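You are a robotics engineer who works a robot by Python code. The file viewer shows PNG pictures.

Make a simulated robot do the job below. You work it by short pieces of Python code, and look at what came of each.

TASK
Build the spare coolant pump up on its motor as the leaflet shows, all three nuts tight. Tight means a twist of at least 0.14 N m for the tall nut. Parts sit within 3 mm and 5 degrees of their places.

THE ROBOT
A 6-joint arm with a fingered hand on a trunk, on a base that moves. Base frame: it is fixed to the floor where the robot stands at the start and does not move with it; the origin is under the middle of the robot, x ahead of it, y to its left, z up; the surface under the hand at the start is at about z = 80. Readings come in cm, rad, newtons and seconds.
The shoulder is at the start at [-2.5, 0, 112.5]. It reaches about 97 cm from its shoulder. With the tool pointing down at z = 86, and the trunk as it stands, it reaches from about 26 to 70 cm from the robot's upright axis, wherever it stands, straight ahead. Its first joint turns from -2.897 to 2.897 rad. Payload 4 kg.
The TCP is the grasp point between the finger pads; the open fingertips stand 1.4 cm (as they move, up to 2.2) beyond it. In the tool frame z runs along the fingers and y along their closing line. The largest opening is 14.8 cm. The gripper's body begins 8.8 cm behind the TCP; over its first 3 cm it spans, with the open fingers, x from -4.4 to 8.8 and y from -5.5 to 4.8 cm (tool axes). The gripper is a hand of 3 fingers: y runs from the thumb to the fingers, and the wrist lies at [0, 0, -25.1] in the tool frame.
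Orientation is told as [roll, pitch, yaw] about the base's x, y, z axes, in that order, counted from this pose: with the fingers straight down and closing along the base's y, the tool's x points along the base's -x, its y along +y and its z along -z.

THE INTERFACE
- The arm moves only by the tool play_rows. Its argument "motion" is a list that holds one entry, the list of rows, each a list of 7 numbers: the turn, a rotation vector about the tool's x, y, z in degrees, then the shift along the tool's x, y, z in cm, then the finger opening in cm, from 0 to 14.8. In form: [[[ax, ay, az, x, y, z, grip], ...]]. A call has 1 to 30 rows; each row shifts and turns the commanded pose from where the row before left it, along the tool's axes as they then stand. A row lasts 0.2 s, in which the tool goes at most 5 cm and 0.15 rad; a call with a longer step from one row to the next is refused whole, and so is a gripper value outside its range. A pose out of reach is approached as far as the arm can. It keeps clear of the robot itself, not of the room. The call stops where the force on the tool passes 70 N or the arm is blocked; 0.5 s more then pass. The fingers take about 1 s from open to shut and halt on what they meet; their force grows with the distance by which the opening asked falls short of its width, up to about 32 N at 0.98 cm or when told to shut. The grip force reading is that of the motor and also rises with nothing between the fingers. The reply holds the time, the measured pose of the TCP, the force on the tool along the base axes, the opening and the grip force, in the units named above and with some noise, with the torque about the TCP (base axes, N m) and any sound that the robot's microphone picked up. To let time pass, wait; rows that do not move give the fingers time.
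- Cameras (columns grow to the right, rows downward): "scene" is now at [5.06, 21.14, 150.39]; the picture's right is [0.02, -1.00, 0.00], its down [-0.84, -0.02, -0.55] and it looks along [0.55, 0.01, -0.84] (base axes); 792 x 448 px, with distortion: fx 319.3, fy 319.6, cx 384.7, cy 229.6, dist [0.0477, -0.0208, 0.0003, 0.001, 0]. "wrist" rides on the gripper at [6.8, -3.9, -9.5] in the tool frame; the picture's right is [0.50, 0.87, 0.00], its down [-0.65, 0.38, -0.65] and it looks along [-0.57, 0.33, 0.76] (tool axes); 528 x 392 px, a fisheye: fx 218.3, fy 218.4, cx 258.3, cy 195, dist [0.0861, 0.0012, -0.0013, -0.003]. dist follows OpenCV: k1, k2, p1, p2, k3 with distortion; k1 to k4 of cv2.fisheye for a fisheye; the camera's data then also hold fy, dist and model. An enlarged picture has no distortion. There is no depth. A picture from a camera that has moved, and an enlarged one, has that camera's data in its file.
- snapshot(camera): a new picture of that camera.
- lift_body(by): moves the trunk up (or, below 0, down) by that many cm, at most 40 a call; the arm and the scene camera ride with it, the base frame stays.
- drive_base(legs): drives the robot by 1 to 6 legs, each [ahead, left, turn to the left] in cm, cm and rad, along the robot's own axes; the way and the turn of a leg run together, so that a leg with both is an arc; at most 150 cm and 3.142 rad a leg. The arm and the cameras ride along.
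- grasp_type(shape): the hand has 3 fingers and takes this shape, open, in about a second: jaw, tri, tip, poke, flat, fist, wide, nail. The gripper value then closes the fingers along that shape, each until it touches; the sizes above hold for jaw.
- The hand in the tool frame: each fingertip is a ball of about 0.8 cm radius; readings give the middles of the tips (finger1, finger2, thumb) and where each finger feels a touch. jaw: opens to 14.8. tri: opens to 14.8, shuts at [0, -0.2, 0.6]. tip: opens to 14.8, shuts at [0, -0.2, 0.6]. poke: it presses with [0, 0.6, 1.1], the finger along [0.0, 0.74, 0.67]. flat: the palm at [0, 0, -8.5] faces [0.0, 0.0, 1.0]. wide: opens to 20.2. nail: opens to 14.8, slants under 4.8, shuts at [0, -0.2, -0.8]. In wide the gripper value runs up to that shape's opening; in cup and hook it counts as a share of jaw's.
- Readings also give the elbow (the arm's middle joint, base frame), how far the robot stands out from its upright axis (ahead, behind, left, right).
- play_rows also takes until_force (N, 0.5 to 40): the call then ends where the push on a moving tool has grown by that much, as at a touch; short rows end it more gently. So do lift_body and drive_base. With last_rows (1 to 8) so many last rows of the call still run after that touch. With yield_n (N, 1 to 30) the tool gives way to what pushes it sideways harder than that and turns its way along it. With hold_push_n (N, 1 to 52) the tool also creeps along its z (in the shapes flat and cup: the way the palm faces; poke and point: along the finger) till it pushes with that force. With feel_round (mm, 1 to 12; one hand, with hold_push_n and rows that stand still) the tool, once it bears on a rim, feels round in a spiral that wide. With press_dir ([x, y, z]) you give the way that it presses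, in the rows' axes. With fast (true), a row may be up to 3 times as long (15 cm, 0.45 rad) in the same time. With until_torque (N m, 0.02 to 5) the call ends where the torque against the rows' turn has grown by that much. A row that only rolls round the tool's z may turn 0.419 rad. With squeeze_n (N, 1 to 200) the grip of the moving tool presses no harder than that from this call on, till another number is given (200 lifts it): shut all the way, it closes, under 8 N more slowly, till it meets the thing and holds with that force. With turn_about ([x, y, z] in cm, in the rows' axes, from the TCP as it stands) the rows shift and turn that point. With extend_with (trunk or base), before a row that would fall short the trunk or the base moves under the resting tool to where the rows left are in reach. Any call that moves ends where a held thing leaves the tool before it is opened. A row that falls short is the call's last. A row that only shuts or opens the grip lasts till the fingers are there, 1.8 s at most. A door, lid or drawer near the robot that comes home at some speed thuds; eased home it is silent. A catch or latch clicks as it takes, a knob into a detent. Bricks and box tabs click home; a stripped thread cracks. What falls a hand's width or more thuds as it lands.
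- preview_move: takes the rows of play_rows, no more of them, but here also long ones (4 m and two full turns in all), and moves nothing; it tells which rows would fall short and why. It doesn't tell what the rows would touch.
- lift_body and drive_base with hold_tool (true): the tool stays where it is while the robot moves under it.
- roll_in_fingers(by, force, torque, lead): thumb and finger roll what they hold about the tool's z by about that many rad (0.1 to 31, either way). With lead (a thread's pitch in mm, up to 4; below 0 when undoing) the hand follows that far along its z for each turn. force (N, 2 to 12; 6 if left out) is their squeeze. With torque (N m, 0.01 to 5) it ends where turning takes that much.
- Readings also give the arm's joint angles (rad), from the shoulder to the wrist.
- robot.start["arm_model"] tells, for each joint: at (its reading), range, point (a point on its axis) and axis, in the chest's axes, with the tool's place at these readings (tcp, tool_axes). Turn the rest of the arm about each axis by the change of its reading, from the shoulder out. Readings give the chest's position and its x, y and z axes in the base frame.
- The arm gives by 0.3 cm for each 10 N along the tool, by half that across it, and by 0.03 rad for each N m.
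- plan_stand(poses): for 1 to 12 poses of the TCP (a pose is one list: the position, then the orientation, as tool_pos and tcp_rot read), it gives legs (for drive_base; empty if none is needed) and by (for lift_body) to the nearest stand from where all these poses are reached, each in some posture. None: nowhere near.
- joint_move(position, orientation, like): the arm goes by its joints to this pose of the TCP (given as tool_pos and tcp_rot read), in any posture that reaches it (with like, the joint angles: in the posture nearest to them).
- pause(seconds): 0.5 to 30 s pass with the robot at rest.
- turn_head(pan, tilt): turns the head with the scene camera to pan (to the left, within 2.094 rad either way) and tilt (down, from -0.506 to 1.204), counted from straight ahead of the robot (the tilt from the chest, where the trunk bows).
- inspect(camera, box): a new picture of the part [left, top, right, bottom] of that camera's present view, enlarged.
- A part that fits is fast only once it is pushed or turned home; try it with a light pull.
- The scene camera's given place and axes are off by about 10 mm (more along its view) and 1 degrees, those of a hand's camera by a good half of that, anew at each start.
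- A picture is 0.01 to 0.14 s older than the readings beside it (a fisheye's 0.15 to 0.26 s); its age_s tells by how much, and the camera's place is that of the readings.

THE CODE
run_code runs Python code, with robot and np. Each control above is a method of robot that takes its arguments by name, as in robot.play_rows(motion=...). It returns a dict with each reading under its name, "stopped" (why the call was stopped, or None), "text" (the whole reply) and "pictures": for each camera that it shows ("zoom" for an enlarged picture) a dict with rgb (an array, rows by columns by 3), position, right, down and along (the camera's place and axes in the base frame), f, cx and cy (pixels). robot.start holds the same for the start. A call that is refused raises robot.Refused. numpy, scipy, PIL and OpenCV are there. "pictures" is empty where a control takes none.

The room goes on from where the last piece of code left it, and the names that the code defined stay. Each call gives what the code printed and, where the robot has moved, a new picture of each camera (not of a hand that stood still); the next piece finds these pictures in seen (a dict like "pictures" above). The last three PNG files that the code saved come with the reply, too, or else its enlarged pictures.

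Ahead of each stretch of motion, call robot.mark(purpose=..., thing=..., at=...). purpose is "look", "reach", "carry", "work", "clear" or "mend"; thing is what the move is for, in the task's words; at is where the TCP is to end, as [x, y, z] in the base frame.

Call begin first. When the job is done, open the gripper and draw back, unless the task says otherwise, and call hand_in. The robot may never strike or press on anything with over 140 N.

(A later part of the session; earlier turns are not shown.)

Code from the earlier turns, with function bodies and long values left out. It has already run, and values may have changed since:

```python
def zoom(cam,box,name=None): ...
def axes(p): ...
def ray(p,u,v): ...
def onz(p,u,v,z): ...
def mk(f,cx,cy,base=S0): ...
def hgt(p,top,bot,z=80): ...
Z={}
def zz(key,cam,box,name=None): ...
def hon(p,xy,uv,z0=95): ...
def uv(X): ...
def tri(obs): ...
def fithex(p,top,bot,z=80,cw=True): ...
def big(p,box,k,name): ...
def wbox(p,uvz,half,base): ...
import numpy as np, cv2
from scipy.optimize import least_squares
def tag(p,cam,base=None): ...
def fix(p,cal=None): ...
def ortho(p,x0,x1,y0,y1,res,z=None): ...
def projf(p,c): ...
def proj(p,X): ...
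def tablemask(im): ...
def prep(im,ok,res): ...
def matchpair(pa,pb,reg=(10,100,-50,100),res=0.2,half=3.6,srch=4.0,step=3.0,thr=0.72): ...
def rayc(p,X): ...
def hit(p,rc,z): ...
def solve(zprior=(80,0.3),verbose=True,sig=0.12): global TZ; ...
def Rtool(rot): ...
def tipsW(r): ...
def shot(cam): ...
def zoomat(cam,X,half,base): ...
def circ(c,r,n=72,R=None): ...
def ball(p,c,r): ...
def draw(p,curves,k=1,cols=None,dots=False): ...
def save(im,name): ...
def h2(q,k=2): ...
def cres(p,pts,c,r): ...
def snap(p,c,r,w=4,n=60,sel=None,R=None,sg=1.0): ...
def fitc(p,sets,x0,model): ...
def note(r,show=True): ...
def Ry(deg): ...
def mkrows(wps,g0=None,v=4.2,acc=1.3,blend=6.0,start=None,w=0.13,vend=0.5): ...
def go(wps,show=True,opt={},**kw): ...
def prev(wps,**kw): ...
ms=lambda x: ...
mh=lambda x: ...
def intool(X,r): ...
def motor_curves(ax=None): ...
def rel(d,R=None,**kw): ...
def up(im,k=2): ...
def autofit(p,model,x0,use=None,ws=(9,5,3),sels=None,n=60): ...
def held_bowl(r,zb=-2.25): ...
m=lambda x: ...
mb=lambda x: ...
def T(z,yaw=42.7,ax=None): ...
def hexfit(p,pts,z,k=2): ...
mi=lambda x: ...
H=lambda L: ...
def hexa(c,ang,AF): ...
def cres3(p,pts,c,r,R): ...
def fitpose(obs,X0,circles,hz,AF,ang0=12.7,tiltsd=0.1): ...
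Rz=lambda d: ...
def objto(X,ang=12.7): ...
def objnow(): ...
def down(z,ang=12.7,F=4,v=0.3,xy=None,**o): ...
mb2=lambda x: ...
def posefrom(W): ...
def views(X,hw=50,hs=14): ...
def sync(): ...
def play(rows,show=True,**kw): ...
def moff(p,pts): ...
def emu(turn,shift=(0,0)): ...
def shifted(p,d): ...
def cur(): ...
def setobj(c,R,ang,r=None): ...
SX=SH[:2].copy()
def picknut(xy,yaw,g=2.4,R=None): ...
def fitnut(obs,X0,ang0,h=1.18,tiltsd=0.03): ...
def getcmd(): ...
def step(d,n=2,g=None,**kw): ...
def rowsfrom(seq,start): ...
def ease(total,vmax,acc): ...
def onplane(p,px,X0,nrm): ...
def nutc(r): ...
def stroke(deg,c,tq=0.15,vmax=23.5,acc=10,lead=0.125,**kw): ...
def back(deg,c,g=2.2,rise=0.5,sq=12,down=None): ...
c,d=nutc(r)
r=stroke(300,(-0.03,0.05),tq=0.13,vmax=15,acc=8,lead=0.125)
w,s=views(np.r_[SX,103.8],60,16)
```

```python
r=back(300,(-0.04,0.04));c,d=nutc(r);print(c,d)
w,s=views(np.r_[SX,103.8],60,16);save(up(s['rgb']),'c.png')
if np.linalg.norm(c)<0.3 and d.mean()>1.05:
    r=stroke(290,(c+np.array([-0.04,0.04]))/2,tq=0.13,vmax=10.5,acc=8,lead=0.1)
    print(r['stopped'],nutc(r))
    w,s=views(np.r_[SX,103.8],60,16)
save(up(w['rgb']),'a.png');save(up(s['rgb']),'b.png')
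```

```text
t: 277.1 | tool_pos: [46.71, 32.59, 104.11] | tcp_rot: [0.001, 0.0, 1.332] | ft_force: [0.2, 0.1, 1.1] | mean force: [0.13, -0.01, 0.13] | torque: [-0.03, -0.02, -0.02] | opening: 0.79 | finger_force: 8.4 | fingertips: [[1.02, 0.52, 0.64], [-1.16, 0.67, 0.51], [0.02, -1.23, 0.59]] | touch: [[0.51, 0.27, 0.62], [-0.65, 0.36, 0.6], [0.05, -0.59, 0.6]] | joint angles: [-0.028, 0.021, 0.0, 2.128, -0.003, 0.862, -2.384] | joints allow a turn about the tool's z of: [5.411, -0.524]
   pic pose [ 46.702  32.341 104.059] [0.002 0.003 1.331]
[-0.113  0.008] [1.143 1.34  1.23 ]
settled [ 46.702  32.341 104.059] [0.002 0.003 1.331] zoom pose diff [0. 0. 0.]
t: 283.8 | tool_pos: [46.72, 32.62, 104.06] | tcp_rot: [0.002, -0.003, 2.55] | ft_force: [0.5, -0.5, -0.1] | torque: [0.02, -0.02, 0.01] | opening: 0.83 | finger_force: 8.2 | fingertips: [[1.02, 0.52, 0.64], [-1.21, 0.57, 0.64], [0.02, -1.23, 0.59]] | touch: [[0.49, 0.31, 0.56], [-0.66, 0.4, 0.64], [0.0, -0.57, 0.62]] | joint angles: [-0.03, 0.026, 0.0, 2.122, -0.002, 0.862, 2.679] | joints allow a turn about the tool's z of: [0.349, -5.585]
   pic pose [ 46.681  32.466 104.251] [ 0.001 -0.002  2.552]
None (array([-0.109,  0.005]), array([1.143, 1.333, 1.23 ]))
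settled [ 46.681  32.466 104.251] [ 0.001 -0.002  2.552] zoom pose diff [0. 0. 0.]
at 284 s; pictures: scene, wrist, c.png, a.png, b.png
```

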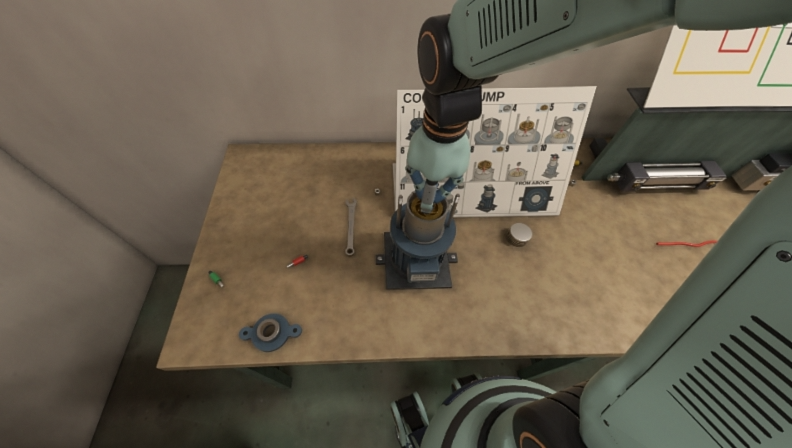

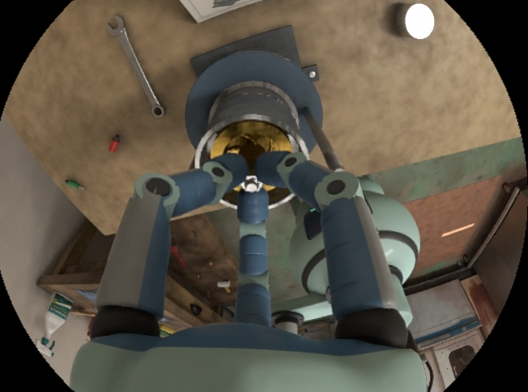

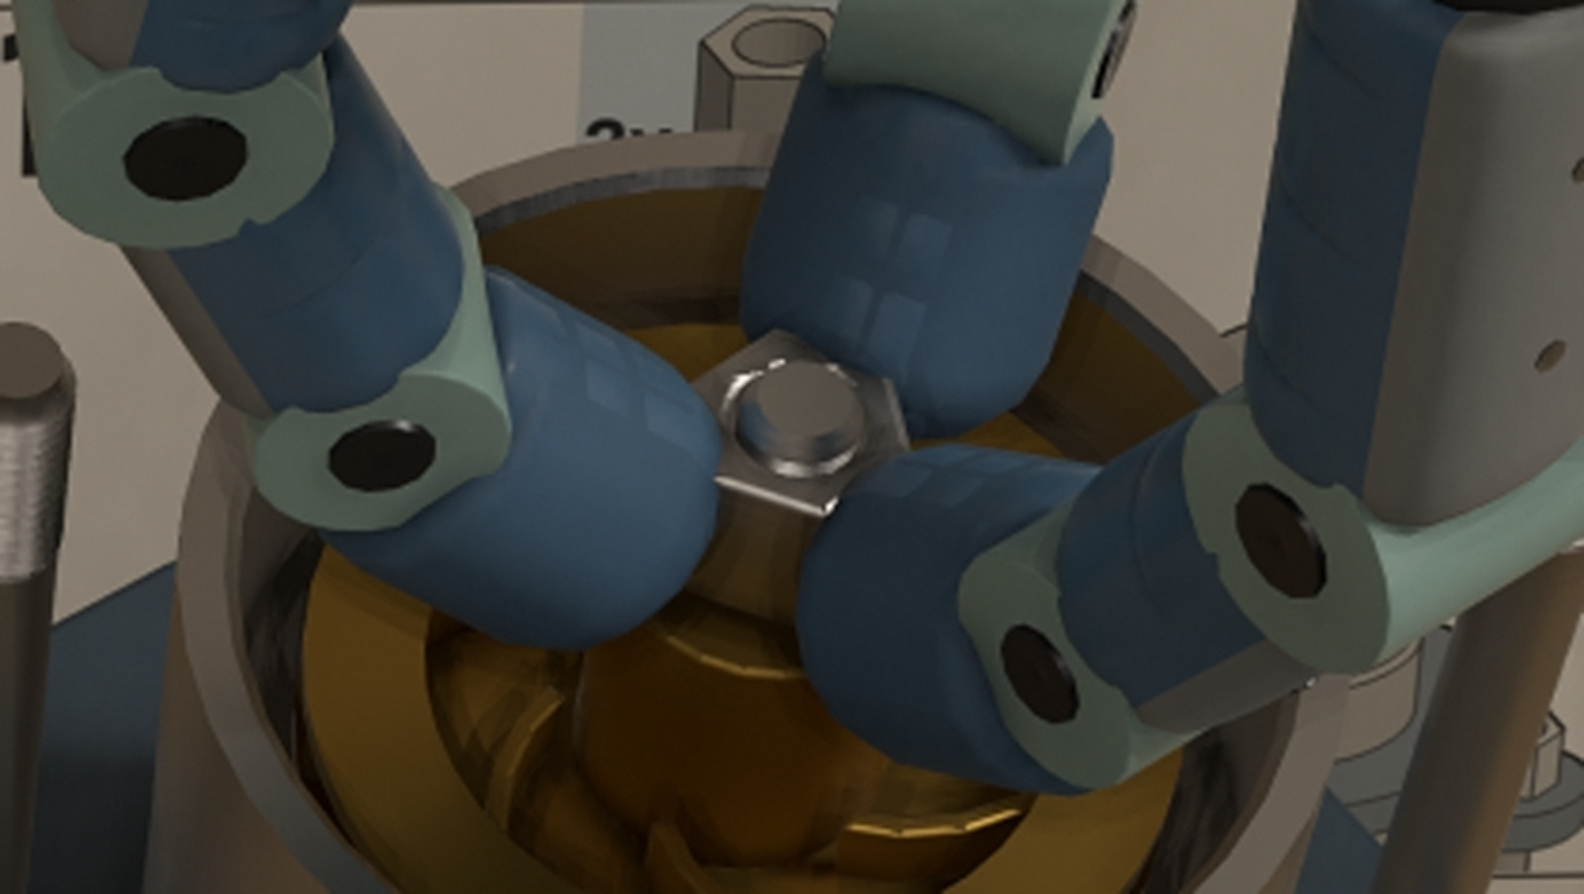

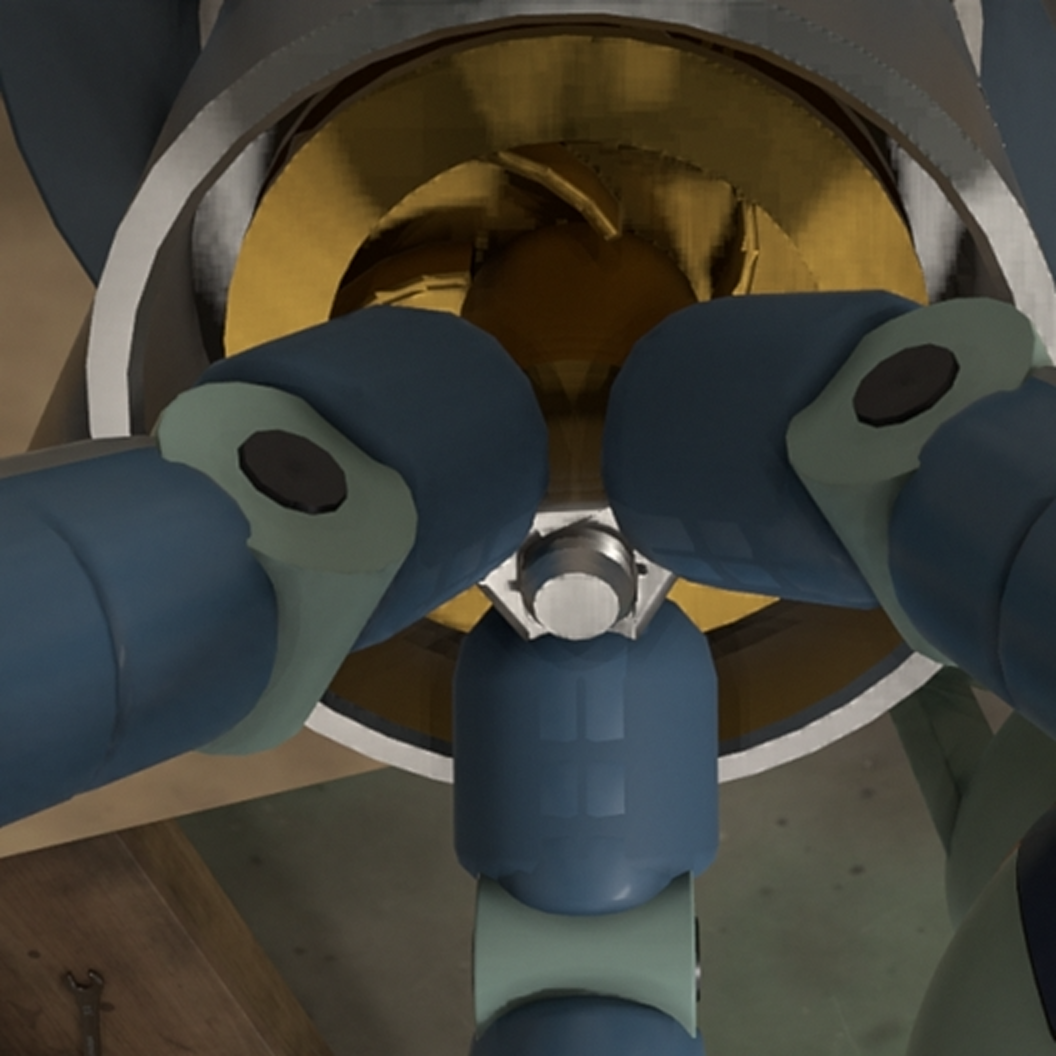

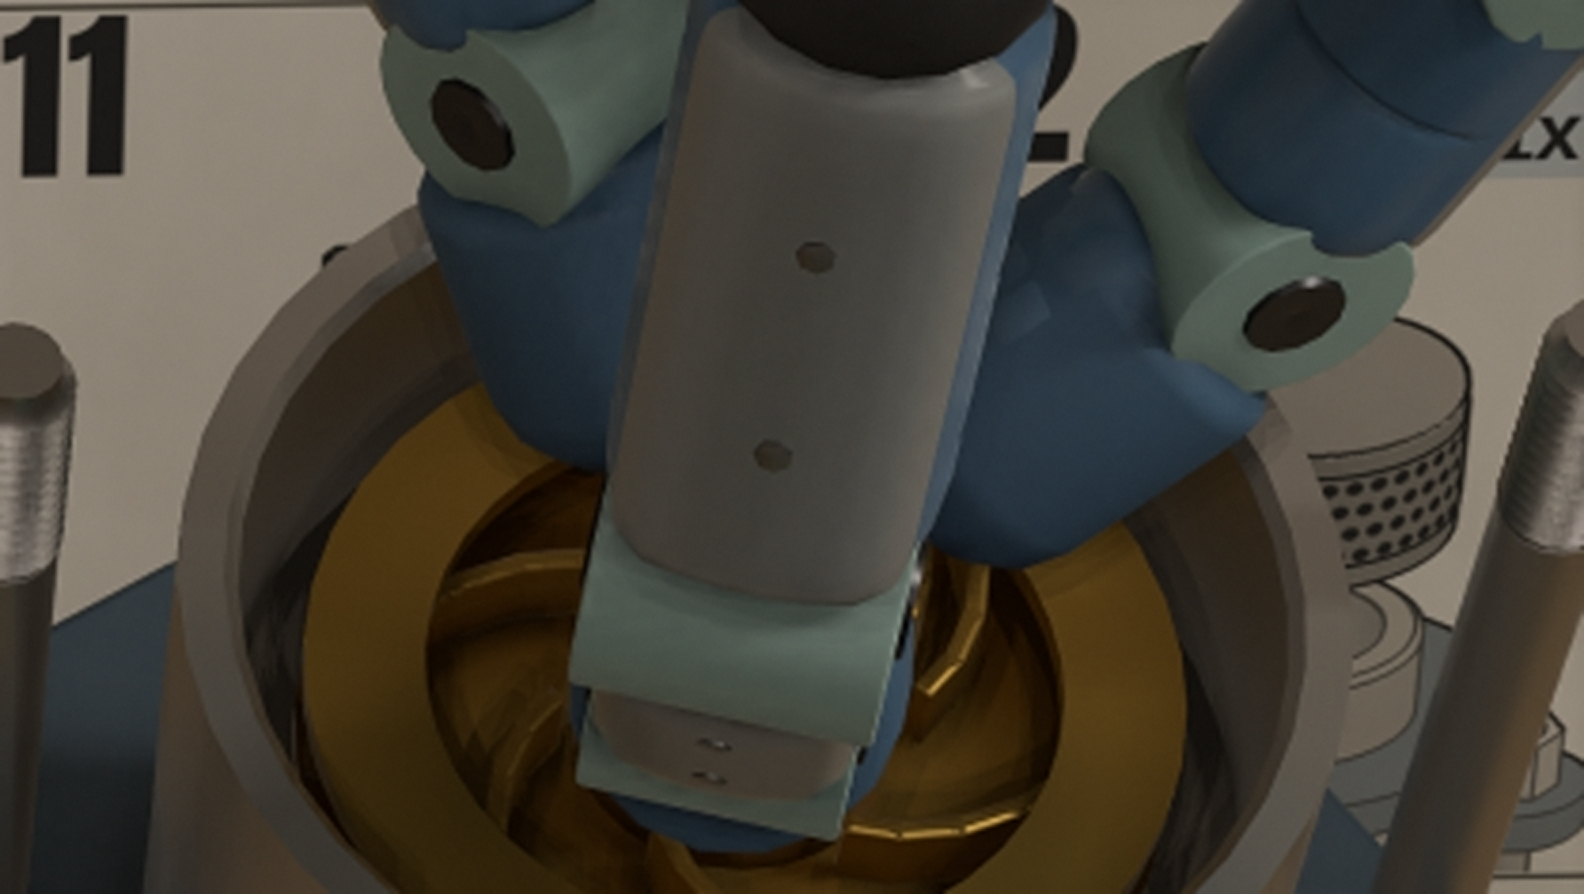

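```python
r=back(300,(-0.08,0.01));c,d=nutc(r);print(c,d)
w,s=views(np.r_[SX,103.4],50,10);save(up(s['rgb']),'c.png')
if np.linalg.norm(c)<0.3 and d.mean()>1.05:
    r=stroke(290,(c+np.array([-0.06,0.02]))/2,tq=0.13,vmax=10.5,acc=8,lead=0.1)
    print(r['stopped'],nutc(r))
    w,s=views(np.r_[SX,103.8],60,16)
save(up(w['rgb']),'a.png');save(up(s['rgb']),'b.png')
```

```text
t: 289.4 | tool_pos: [46.75, 32.66, 104.16] | tcp_rot: [0.004, 0.001, 1.502] | ft_force: [-1.0, 1.7, -0.3] | mean force: [0.14, 0.11, 0.2] | torque: [-0.03, 0.0, 0.02] | opening: 0.87 | finger_force: 11.8 | fingertips: [[1.12, 0.59, 0.61], [-1.04, 0.59, 0.61], [-0.02, -1.04, 0.54]] | touch: [[0.56, 0.34, 0.61], [-0.61, 0.28, 0.62], [-0.03, -0.57, 0.47]] | joint angles: [-0.031, 0.024, 0.0, 2.122, -0.002, 0.866, -2.552] | joints allow a turn about the tool's z of: [5.585, -0.349]
   pic pose [ 46.628  32.699 104.253] [ 0.003 -0.     1.504]
[0.04  0.127] [1.265 1.196 1.04 ]
settled [ 46.628  32.699 104.253] [ 0.003 -0.     1.504] zoom pose diff [0. 0. 0.]
t: 295.3 | tool_pos: [46.67, 32.64, 104.12] | tcp_rot: [-0.003, 0.0, -2.608] | ft_force: [-0.2, -1.2, 0.4] | torque: [0.01, -0.01, 0.1] | opening: 0.99 | finger_force: 11.8 | fingertips: [[1.14, 0.48, 0.6], [-1.01, 0.58, 0.56], [0.03, -1.23, 0.48]] | touch: [[0.59, 0.39, 0.6], [-0.66, 0.29, 0.55], [0.1, -0.7, 0.51]] | joint angles: [-0.033, 0.023, 0.0, 2.128, -0.003, 0.859, 1.562] | joints allow a turn about the tool's z of: [1.396, -4.538] | stopped in row 24: the torque grew by the amount asked; the commanded pose is now the measured one
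   pic pose [ 46.649  32.544 104.123] [-0.002 -0.    -2.609]
stopped in row 24: the torque grew by the amount asked; the commanded pose is now the measured one (array([ 0.036, -0.023]), array([1.227, 1.165, 1.23 ]))
settled [ 46.649  32.544 104.123] [-0.002 -0.    -2.609] zoom pose diff [0. 0. 0.]
at 295 s; pictures: scene, wrist, c.png, a.png, b.png
```

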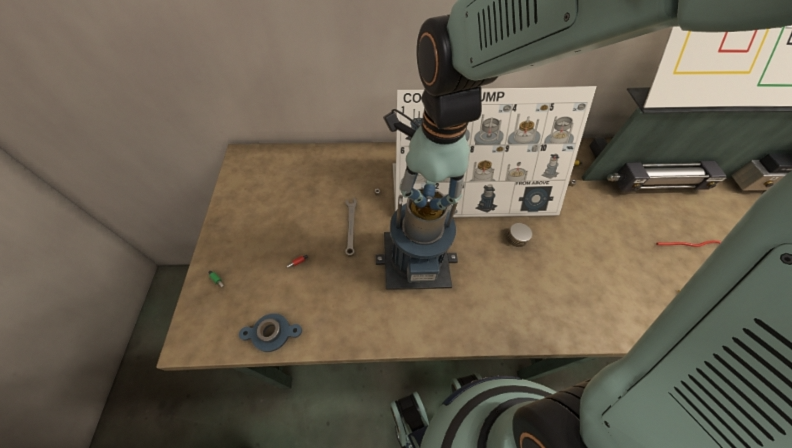

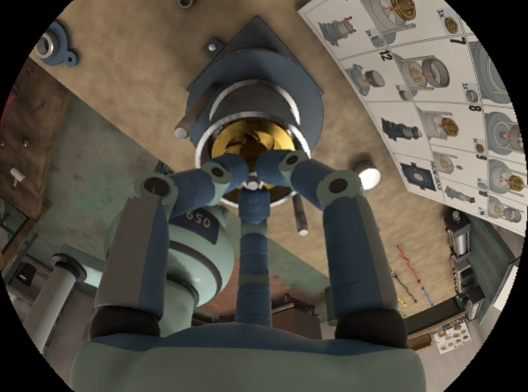

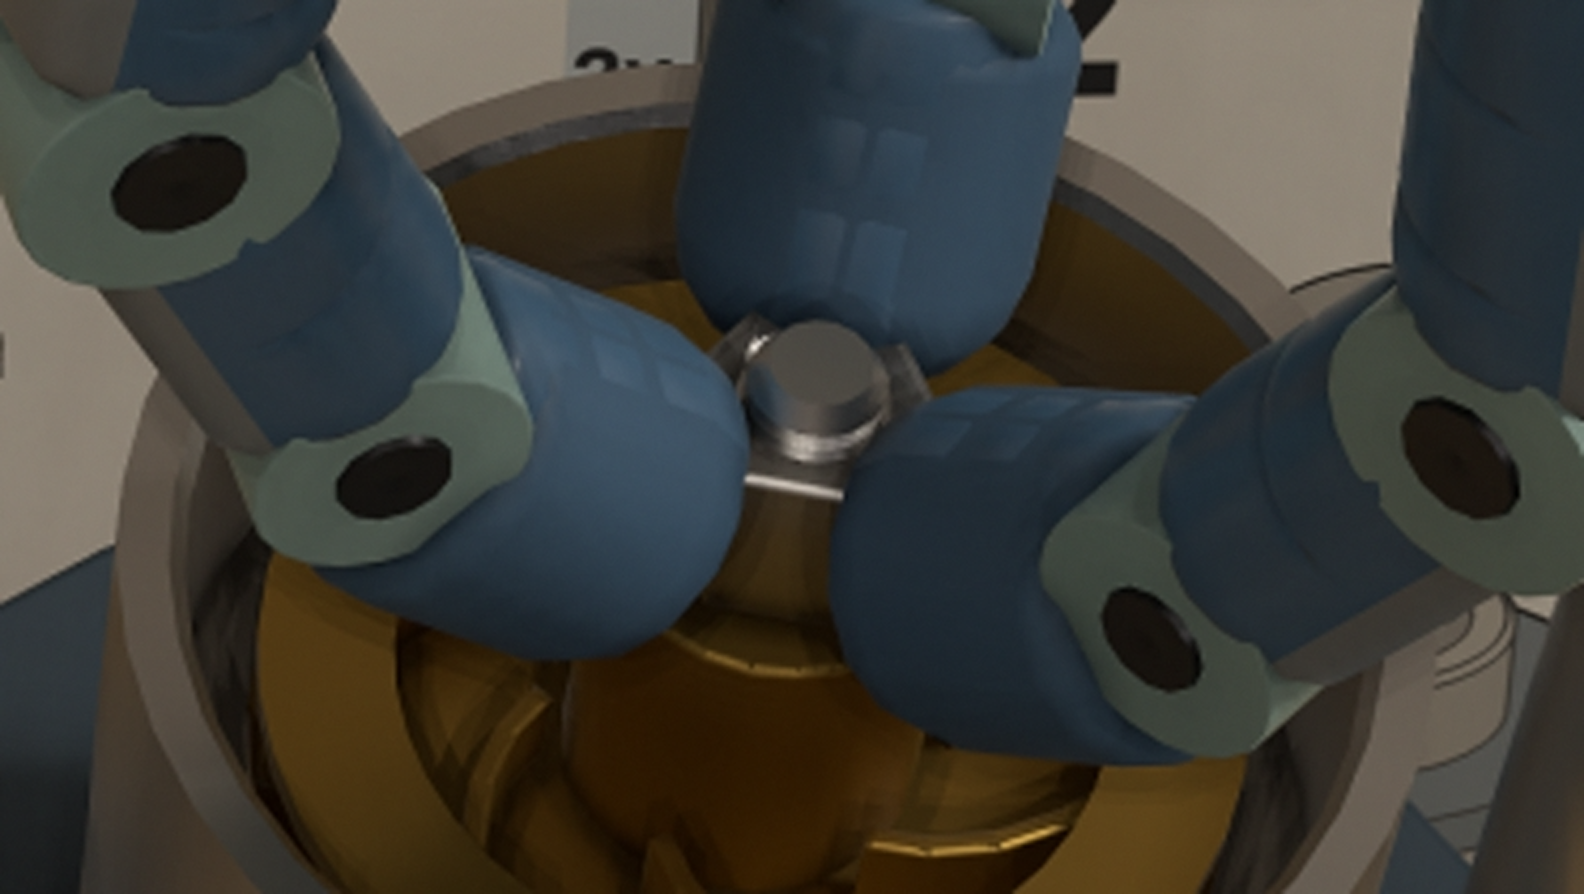

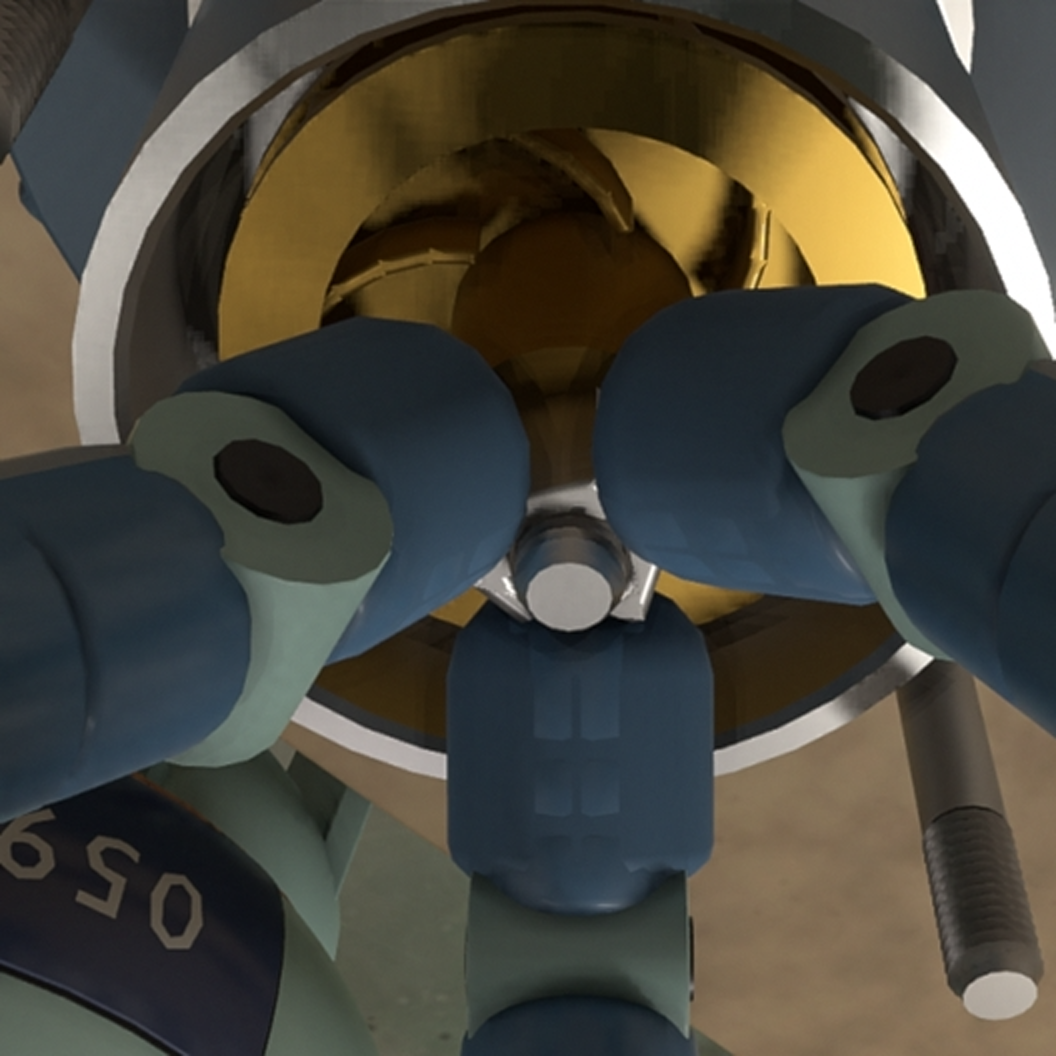

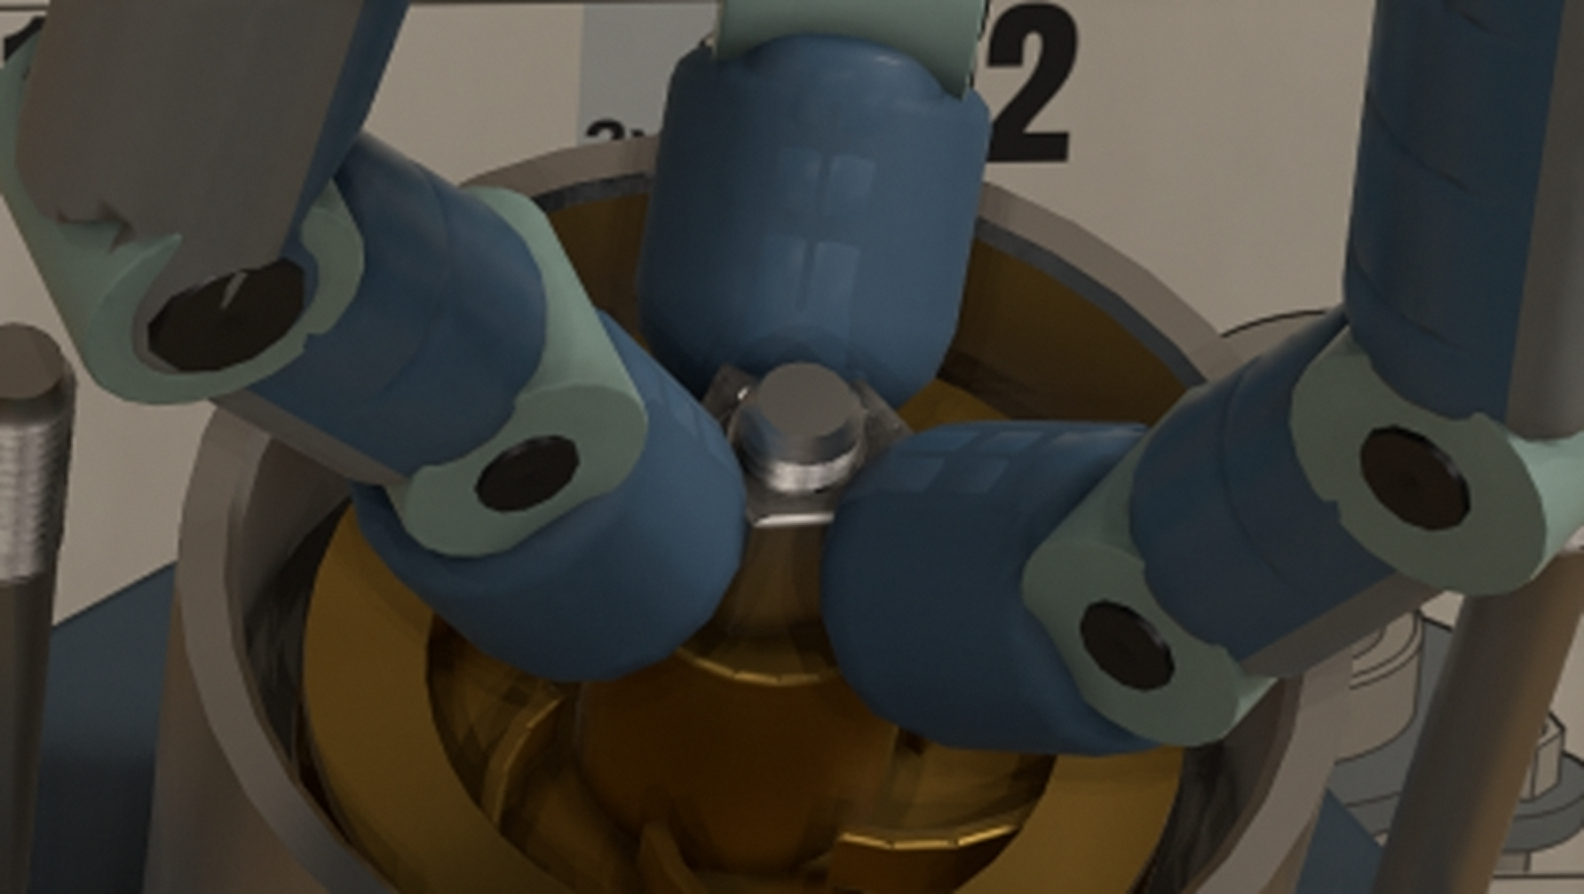

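```python
r=play([[0,0,0,0,0,0,0.0]]+[[0,0,1.5,0,0,0,0.0]]*24,until_torque=0.13,squeeze_n=28)
r2=note(robot.pause(seconds=0.5))
w,s=views(np.r_[SX,103.8],50,12)
save(up(w['rgb']),'a.png');save(up(s['rgb']),'b.png')
```

```text
t: 301.4 | tool_pos: [46.7, 32.67, 104.07] | tcp_rot: [-0.002, -0.002, -3.115] | ft_force: [0.7, -0.1, 0.0] | torque: [-0.02, -0.02, 0.25] | opening: 0.98 | finger_force: 28.4 | fingertips: [[0.97, 0.45, 0.53], [-1.05, 0.56, 0.5], [0.03, -1.11, 0.52]] | touch: [[0.57, 0.41, 0.45], [-0.69, 0.32, 0.58], [0.12, -0.6, 0.5]] | joint angles: [-0.033, 0.024, 0.0, 2.126, -0.002, 0.859, 2.065] | joints allow a turn about the tool's z of: [0.873, -5.061] | stopped in row 22: the torque grew by the amount asked; the commanded pose is now the measured one
   pic pose [ 46.722  32.481 104.082] [-0.002  0.    -3.114]
t: 301.9 | tool_pos: [46.7, 32.67, 104.07] | tcp_rot: [-0.002, -0.002, -3.117] | ft_force: [0.2, 0.2, -0.7] | mean force: [0.4, -0.07, -0.08] | torque: [-0.03, 0.01, 0.28] | opening: 0.99 | finger_force: 27.8 | fingertips: [[0.97, 0.45, 0.53], [-1.05, 0.56, 0.5], [0.03, -1.11, 0.52]] | touch: [[0.56, 0.37, 0.52], [-0.69, 0.37, 0.49], [0.1, -0.62, 0.53]] | joint angles: [-0.033, 0.024, 0.0, 2.126, -0.002, 0.859, 2.065]
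settled [ 46.72   32.485 104.082] [-0.002 -0.    -3.114] zoom pose diff [0. 0. 0.]
at 302 s; pictures: scene, wrist, a.png, b.png
```

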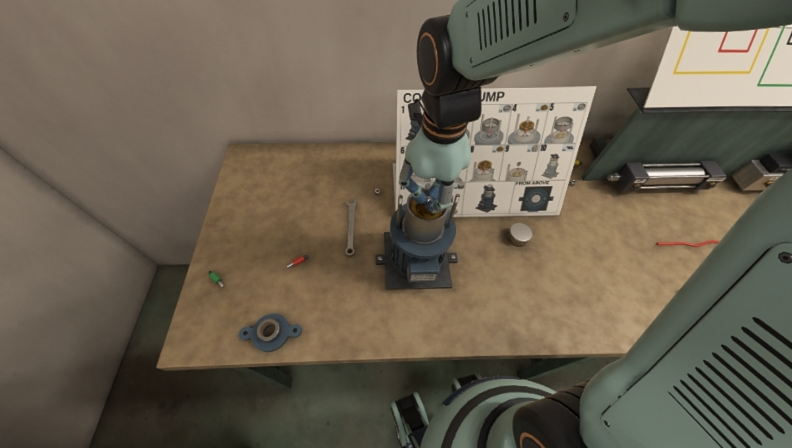

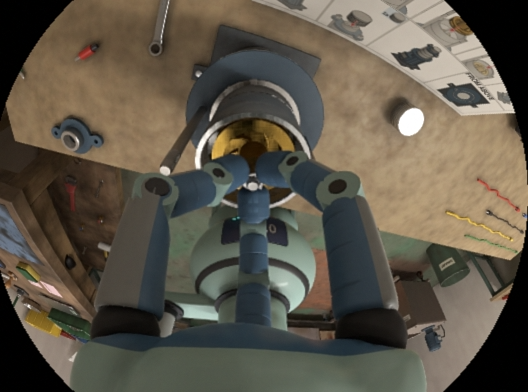

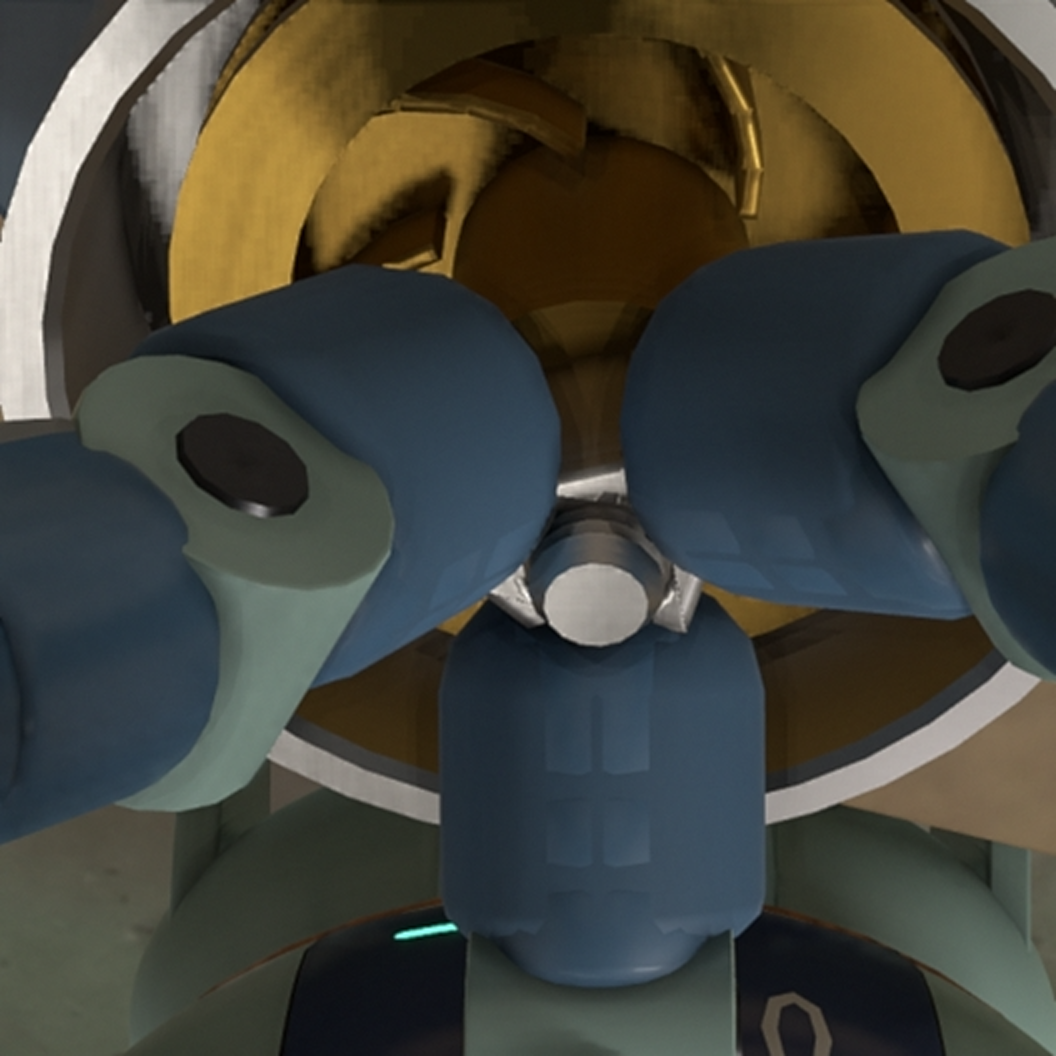

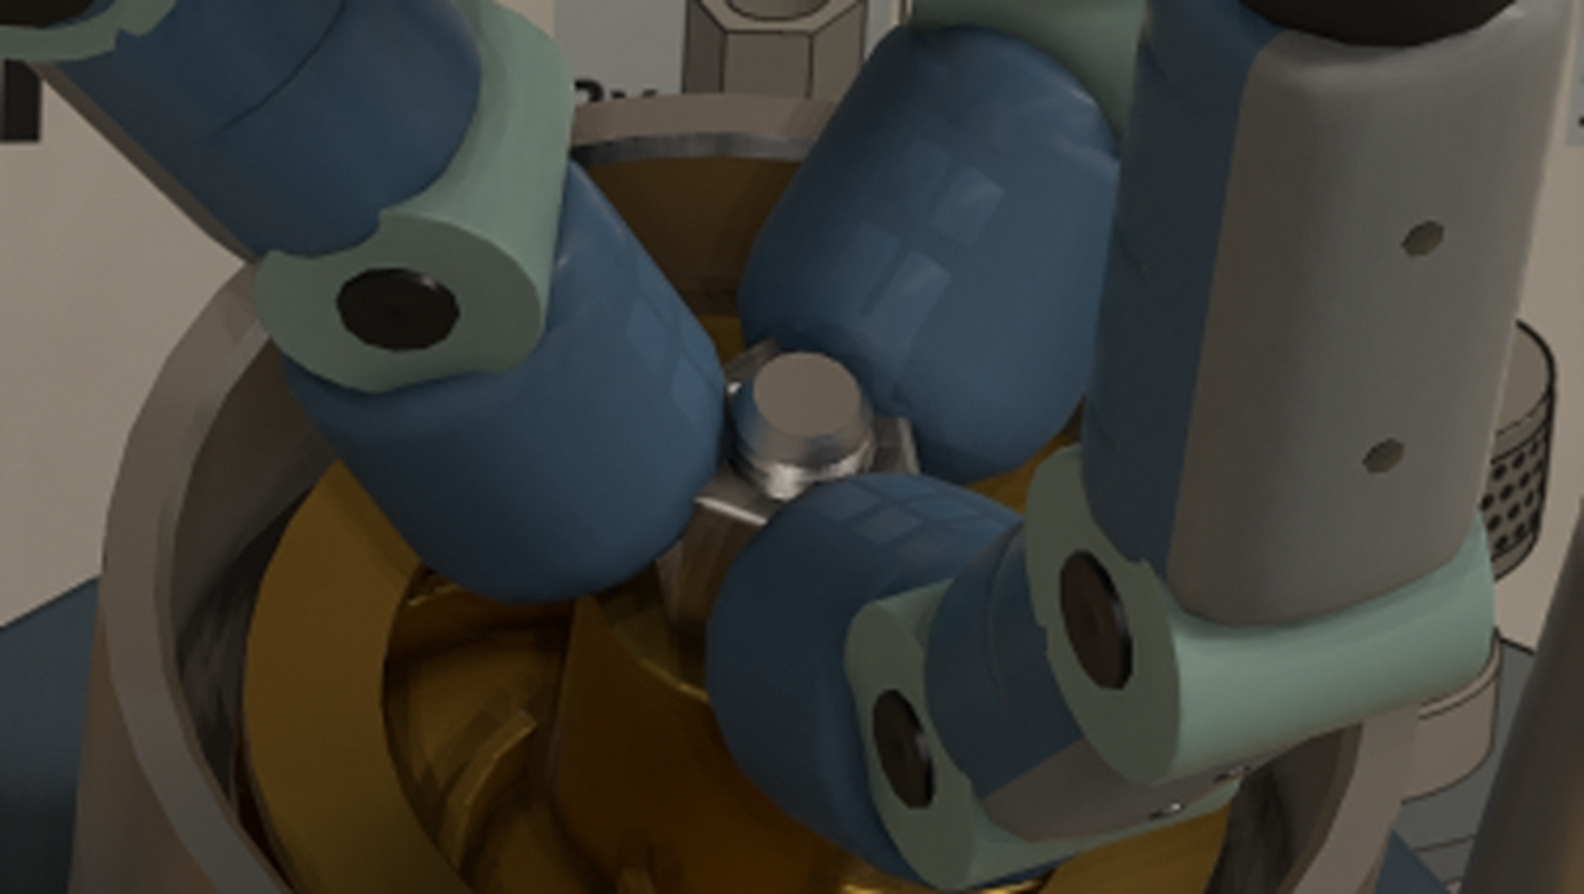

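```python
S=shot('scene');cs=fix(zoomat('scene',np.array([23.9,60,81.2]),22,S));Z['cv2']=cs
save(up(cs['rgb']),'a.png')
W=shot('wrist');cw=fix(zoomat('wrist',np.array([23.9,60,81.2]),36,W));save(up(cw['rgb']),'b.png')
```

```text
at 302 s; pictures: a.png, b.png
```

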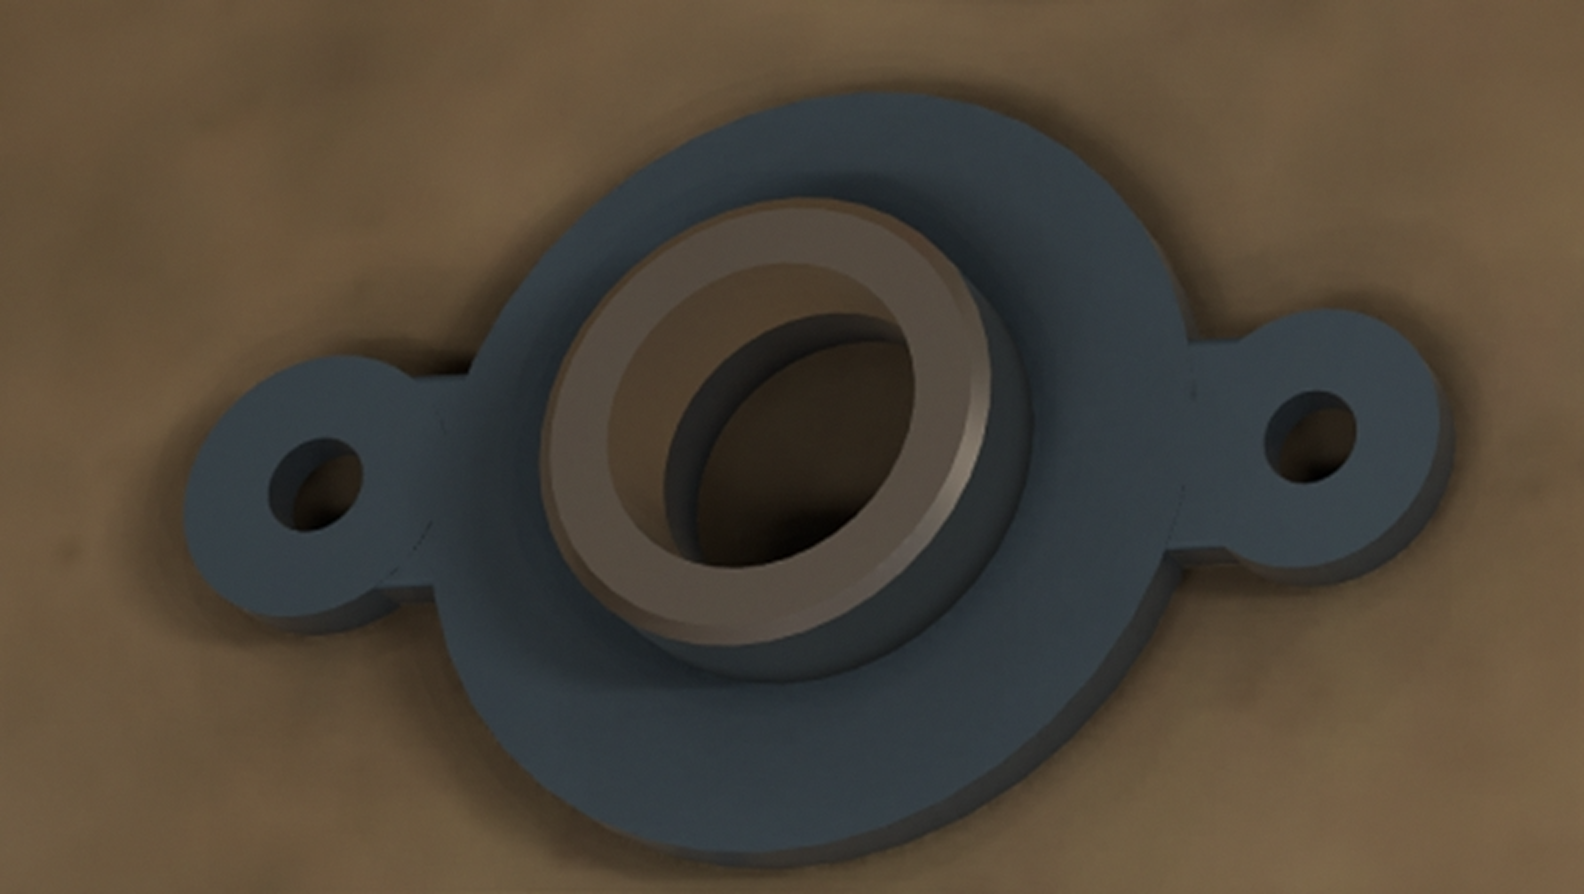

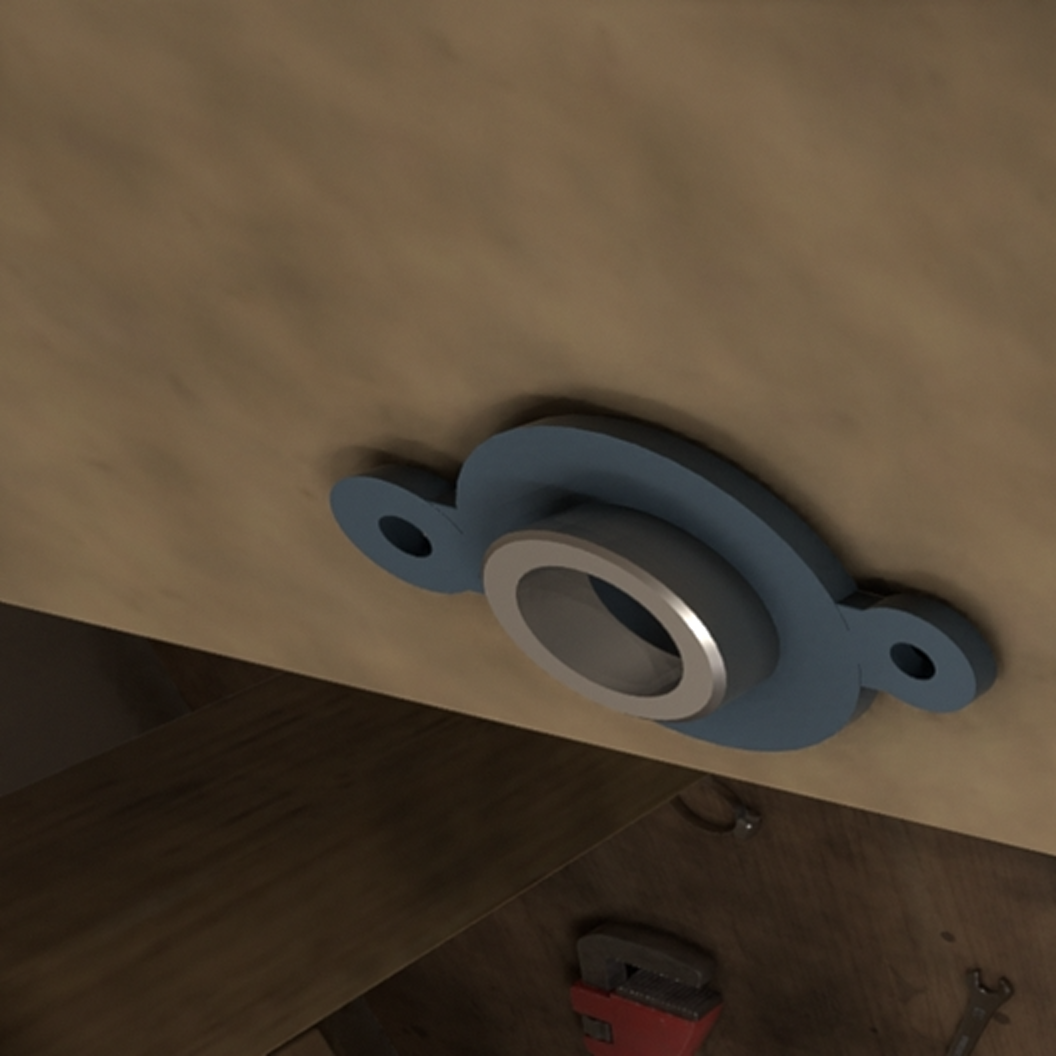

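```python
oS={'hL':(315,485),'hR':(1311,437),
 'plate':[(470,372),(560,240),(700,135),(885,92),(1040,130),(1150,235),(1187,340),(1165,550),(1080,690),(940,805),(750,851),(560,800),(460,680),(436,590)],
 'pbot':[(1180,570),(1090,710),(950,822),(770,867)],
 'ri':[(608,440),(650,330),(785,263),(880,297),(915,390),(870,500),(735,568),(640,530)],
 'rtop':[(550,455),(600,310),(800,208),(930,255),(975,380),(915,525),(725,625),(595,572)],
 'nbot':[(1031,420),(1000,545),(900,648),(780,682),(680,660)],
 'ribot':[(665,490),(710,370),(835,313)]}
oW={'hL':(405,537),'hR':(912,661),
 'plate':[(457,500),(470,450),(535,424),(640,445),(750,510),(830,598),(860,680),(838,732),(770,751),(690,737)],
 'pbot':[(570,414),(680,440),(790,512),(855,590)],
 'ri':[(516,592),(558,566),(630,592),(682,667),(640,696),(560,665)],
 'nbot':[(590,502),(690,532),(760,602),(778,660)]}
def cov(x):
    th,t,Rp,h,ri,rt,rn,a=x[:8];e=np.array([np.cos(np.radians(th)),np.sin(np.radians(th)),0]);res=[]
    for (p,o),c in zip([(cs,oS),(cw,oW)],[np.r_[x[8:10],80],np.r_[x[10:12],80+x[12]]]):
        ez=np.array([0,0,1.])
        res+=list(proj(p,c+ez*t+a*e)[0]-h2(o['hL']))+list(proj(p,c+ez*t-a*e)[0]-h2(o['hR']))
        for k,(z_,r_) in dict(plate=(t,Rp),pbot=(0,Rp),ri=(h,ri),rtop=(h,rt),nbot=(t,rn),ribot=(t,ri)).items():
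            if k in o: res+=cres3(p,np.array(H(o[k])),c+ez*z_,r_,np.eye(3))
    res.append(x[12]/0.3)
    return res
so=least_squares(cov,[102,0.6,3.8,2.2,1.5,2.1,2.2,5,23.9,60,23.9,60,0],loss='soft_l1');print(so.x.round(3),np.abs(so.fun).mean())
CV=so.x.copy()
```

```text
[104.025   0.7     3.815   2.528   1.503   2.061   2.195   5.023  23.963  59.881  23.721  59.515   0.276] 0.5506978867346994
at 302 s; pictures: none, as the robot has not moved
```

```python
DM=np.zeros(3)
robot.mark(purpose='clear',thing='tall nut on the shaft',at=[float(SX[0]),float(SX[1]),107.5])
r=play([[0,0,0,0,0,0,2.2],[0,0,0,0,0,-0.6,2.2],[0,0,0,0,0,-1.2,2.2]],squeeze_n=16,show=False)
p0,R0=getcmd()
CVP=np.array([23.96,59.88])
robot.mark(purpose='reach',thing='cover',at=[*map(float,CVP),82.45])
wps=[(p0+[-1,1.2,4],Ry(-170),3.0),(np.r_[CVP+[2,-2.5],103],Ry(-105),6.4),(np.r_[CVP,90],Ry(-76),6.4),(np.r_[CVP,85.0],Ry(-76),6.4)]
rows=mkrows(wps,start=(p0,R0),w=0.145);print(len(rows),robot.preview_move(motion=[rows])['text'][:300])
r=play(rows)
w,s=views(np.r_[CVP,81.5],105,26)
save(up(w['rgb']),'a.png');save(up(s['rgb']),'b.png')
```

```text
cmd [ 46.672  32.645 105.843] [-0.003 -0.002 -3.118] meas-cmd [ 0.012  0.031 -0.037] rms 0.022
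17 every row is in reach
fingertips at the last pose, as now bent (base frame): [[24.5, 61.7, 84.4], [25.3, 58.6, 84.4], [22.1, 59.4, 84.5]]
t: 307.8 | tool_pos: [23.91, 59.86, 84.97] | tcp_rot: [0.001, -0.002, -1.328] | ft_force: [0.2, -0.3, -0.5] | torque: [0.02, 0.02, 0.02] | opening: 6.44 | finger_force: 0.0 | fingertips: [[3.48, 1.96, 0.56], [-3.5, 2.06, 0.57], [-0.02, -3.98, 0.62]] | joint angles: [-0.86, 0.623, 0.0, 1.925, -0.206, 0.518, 1.281] | joints allow a turn about the tool's z of: [1.745, -4.189]
   pic pose [23.866 59.877 85.041] [-0.001 -0.002 -1.329]
settled [23.866 59.877 85.041] [-0.001 -0.002 -1.329] zoom pose diff [0. 0. 0.]
at 308 s; pictures: scene, wrist, a.png, b.png
```

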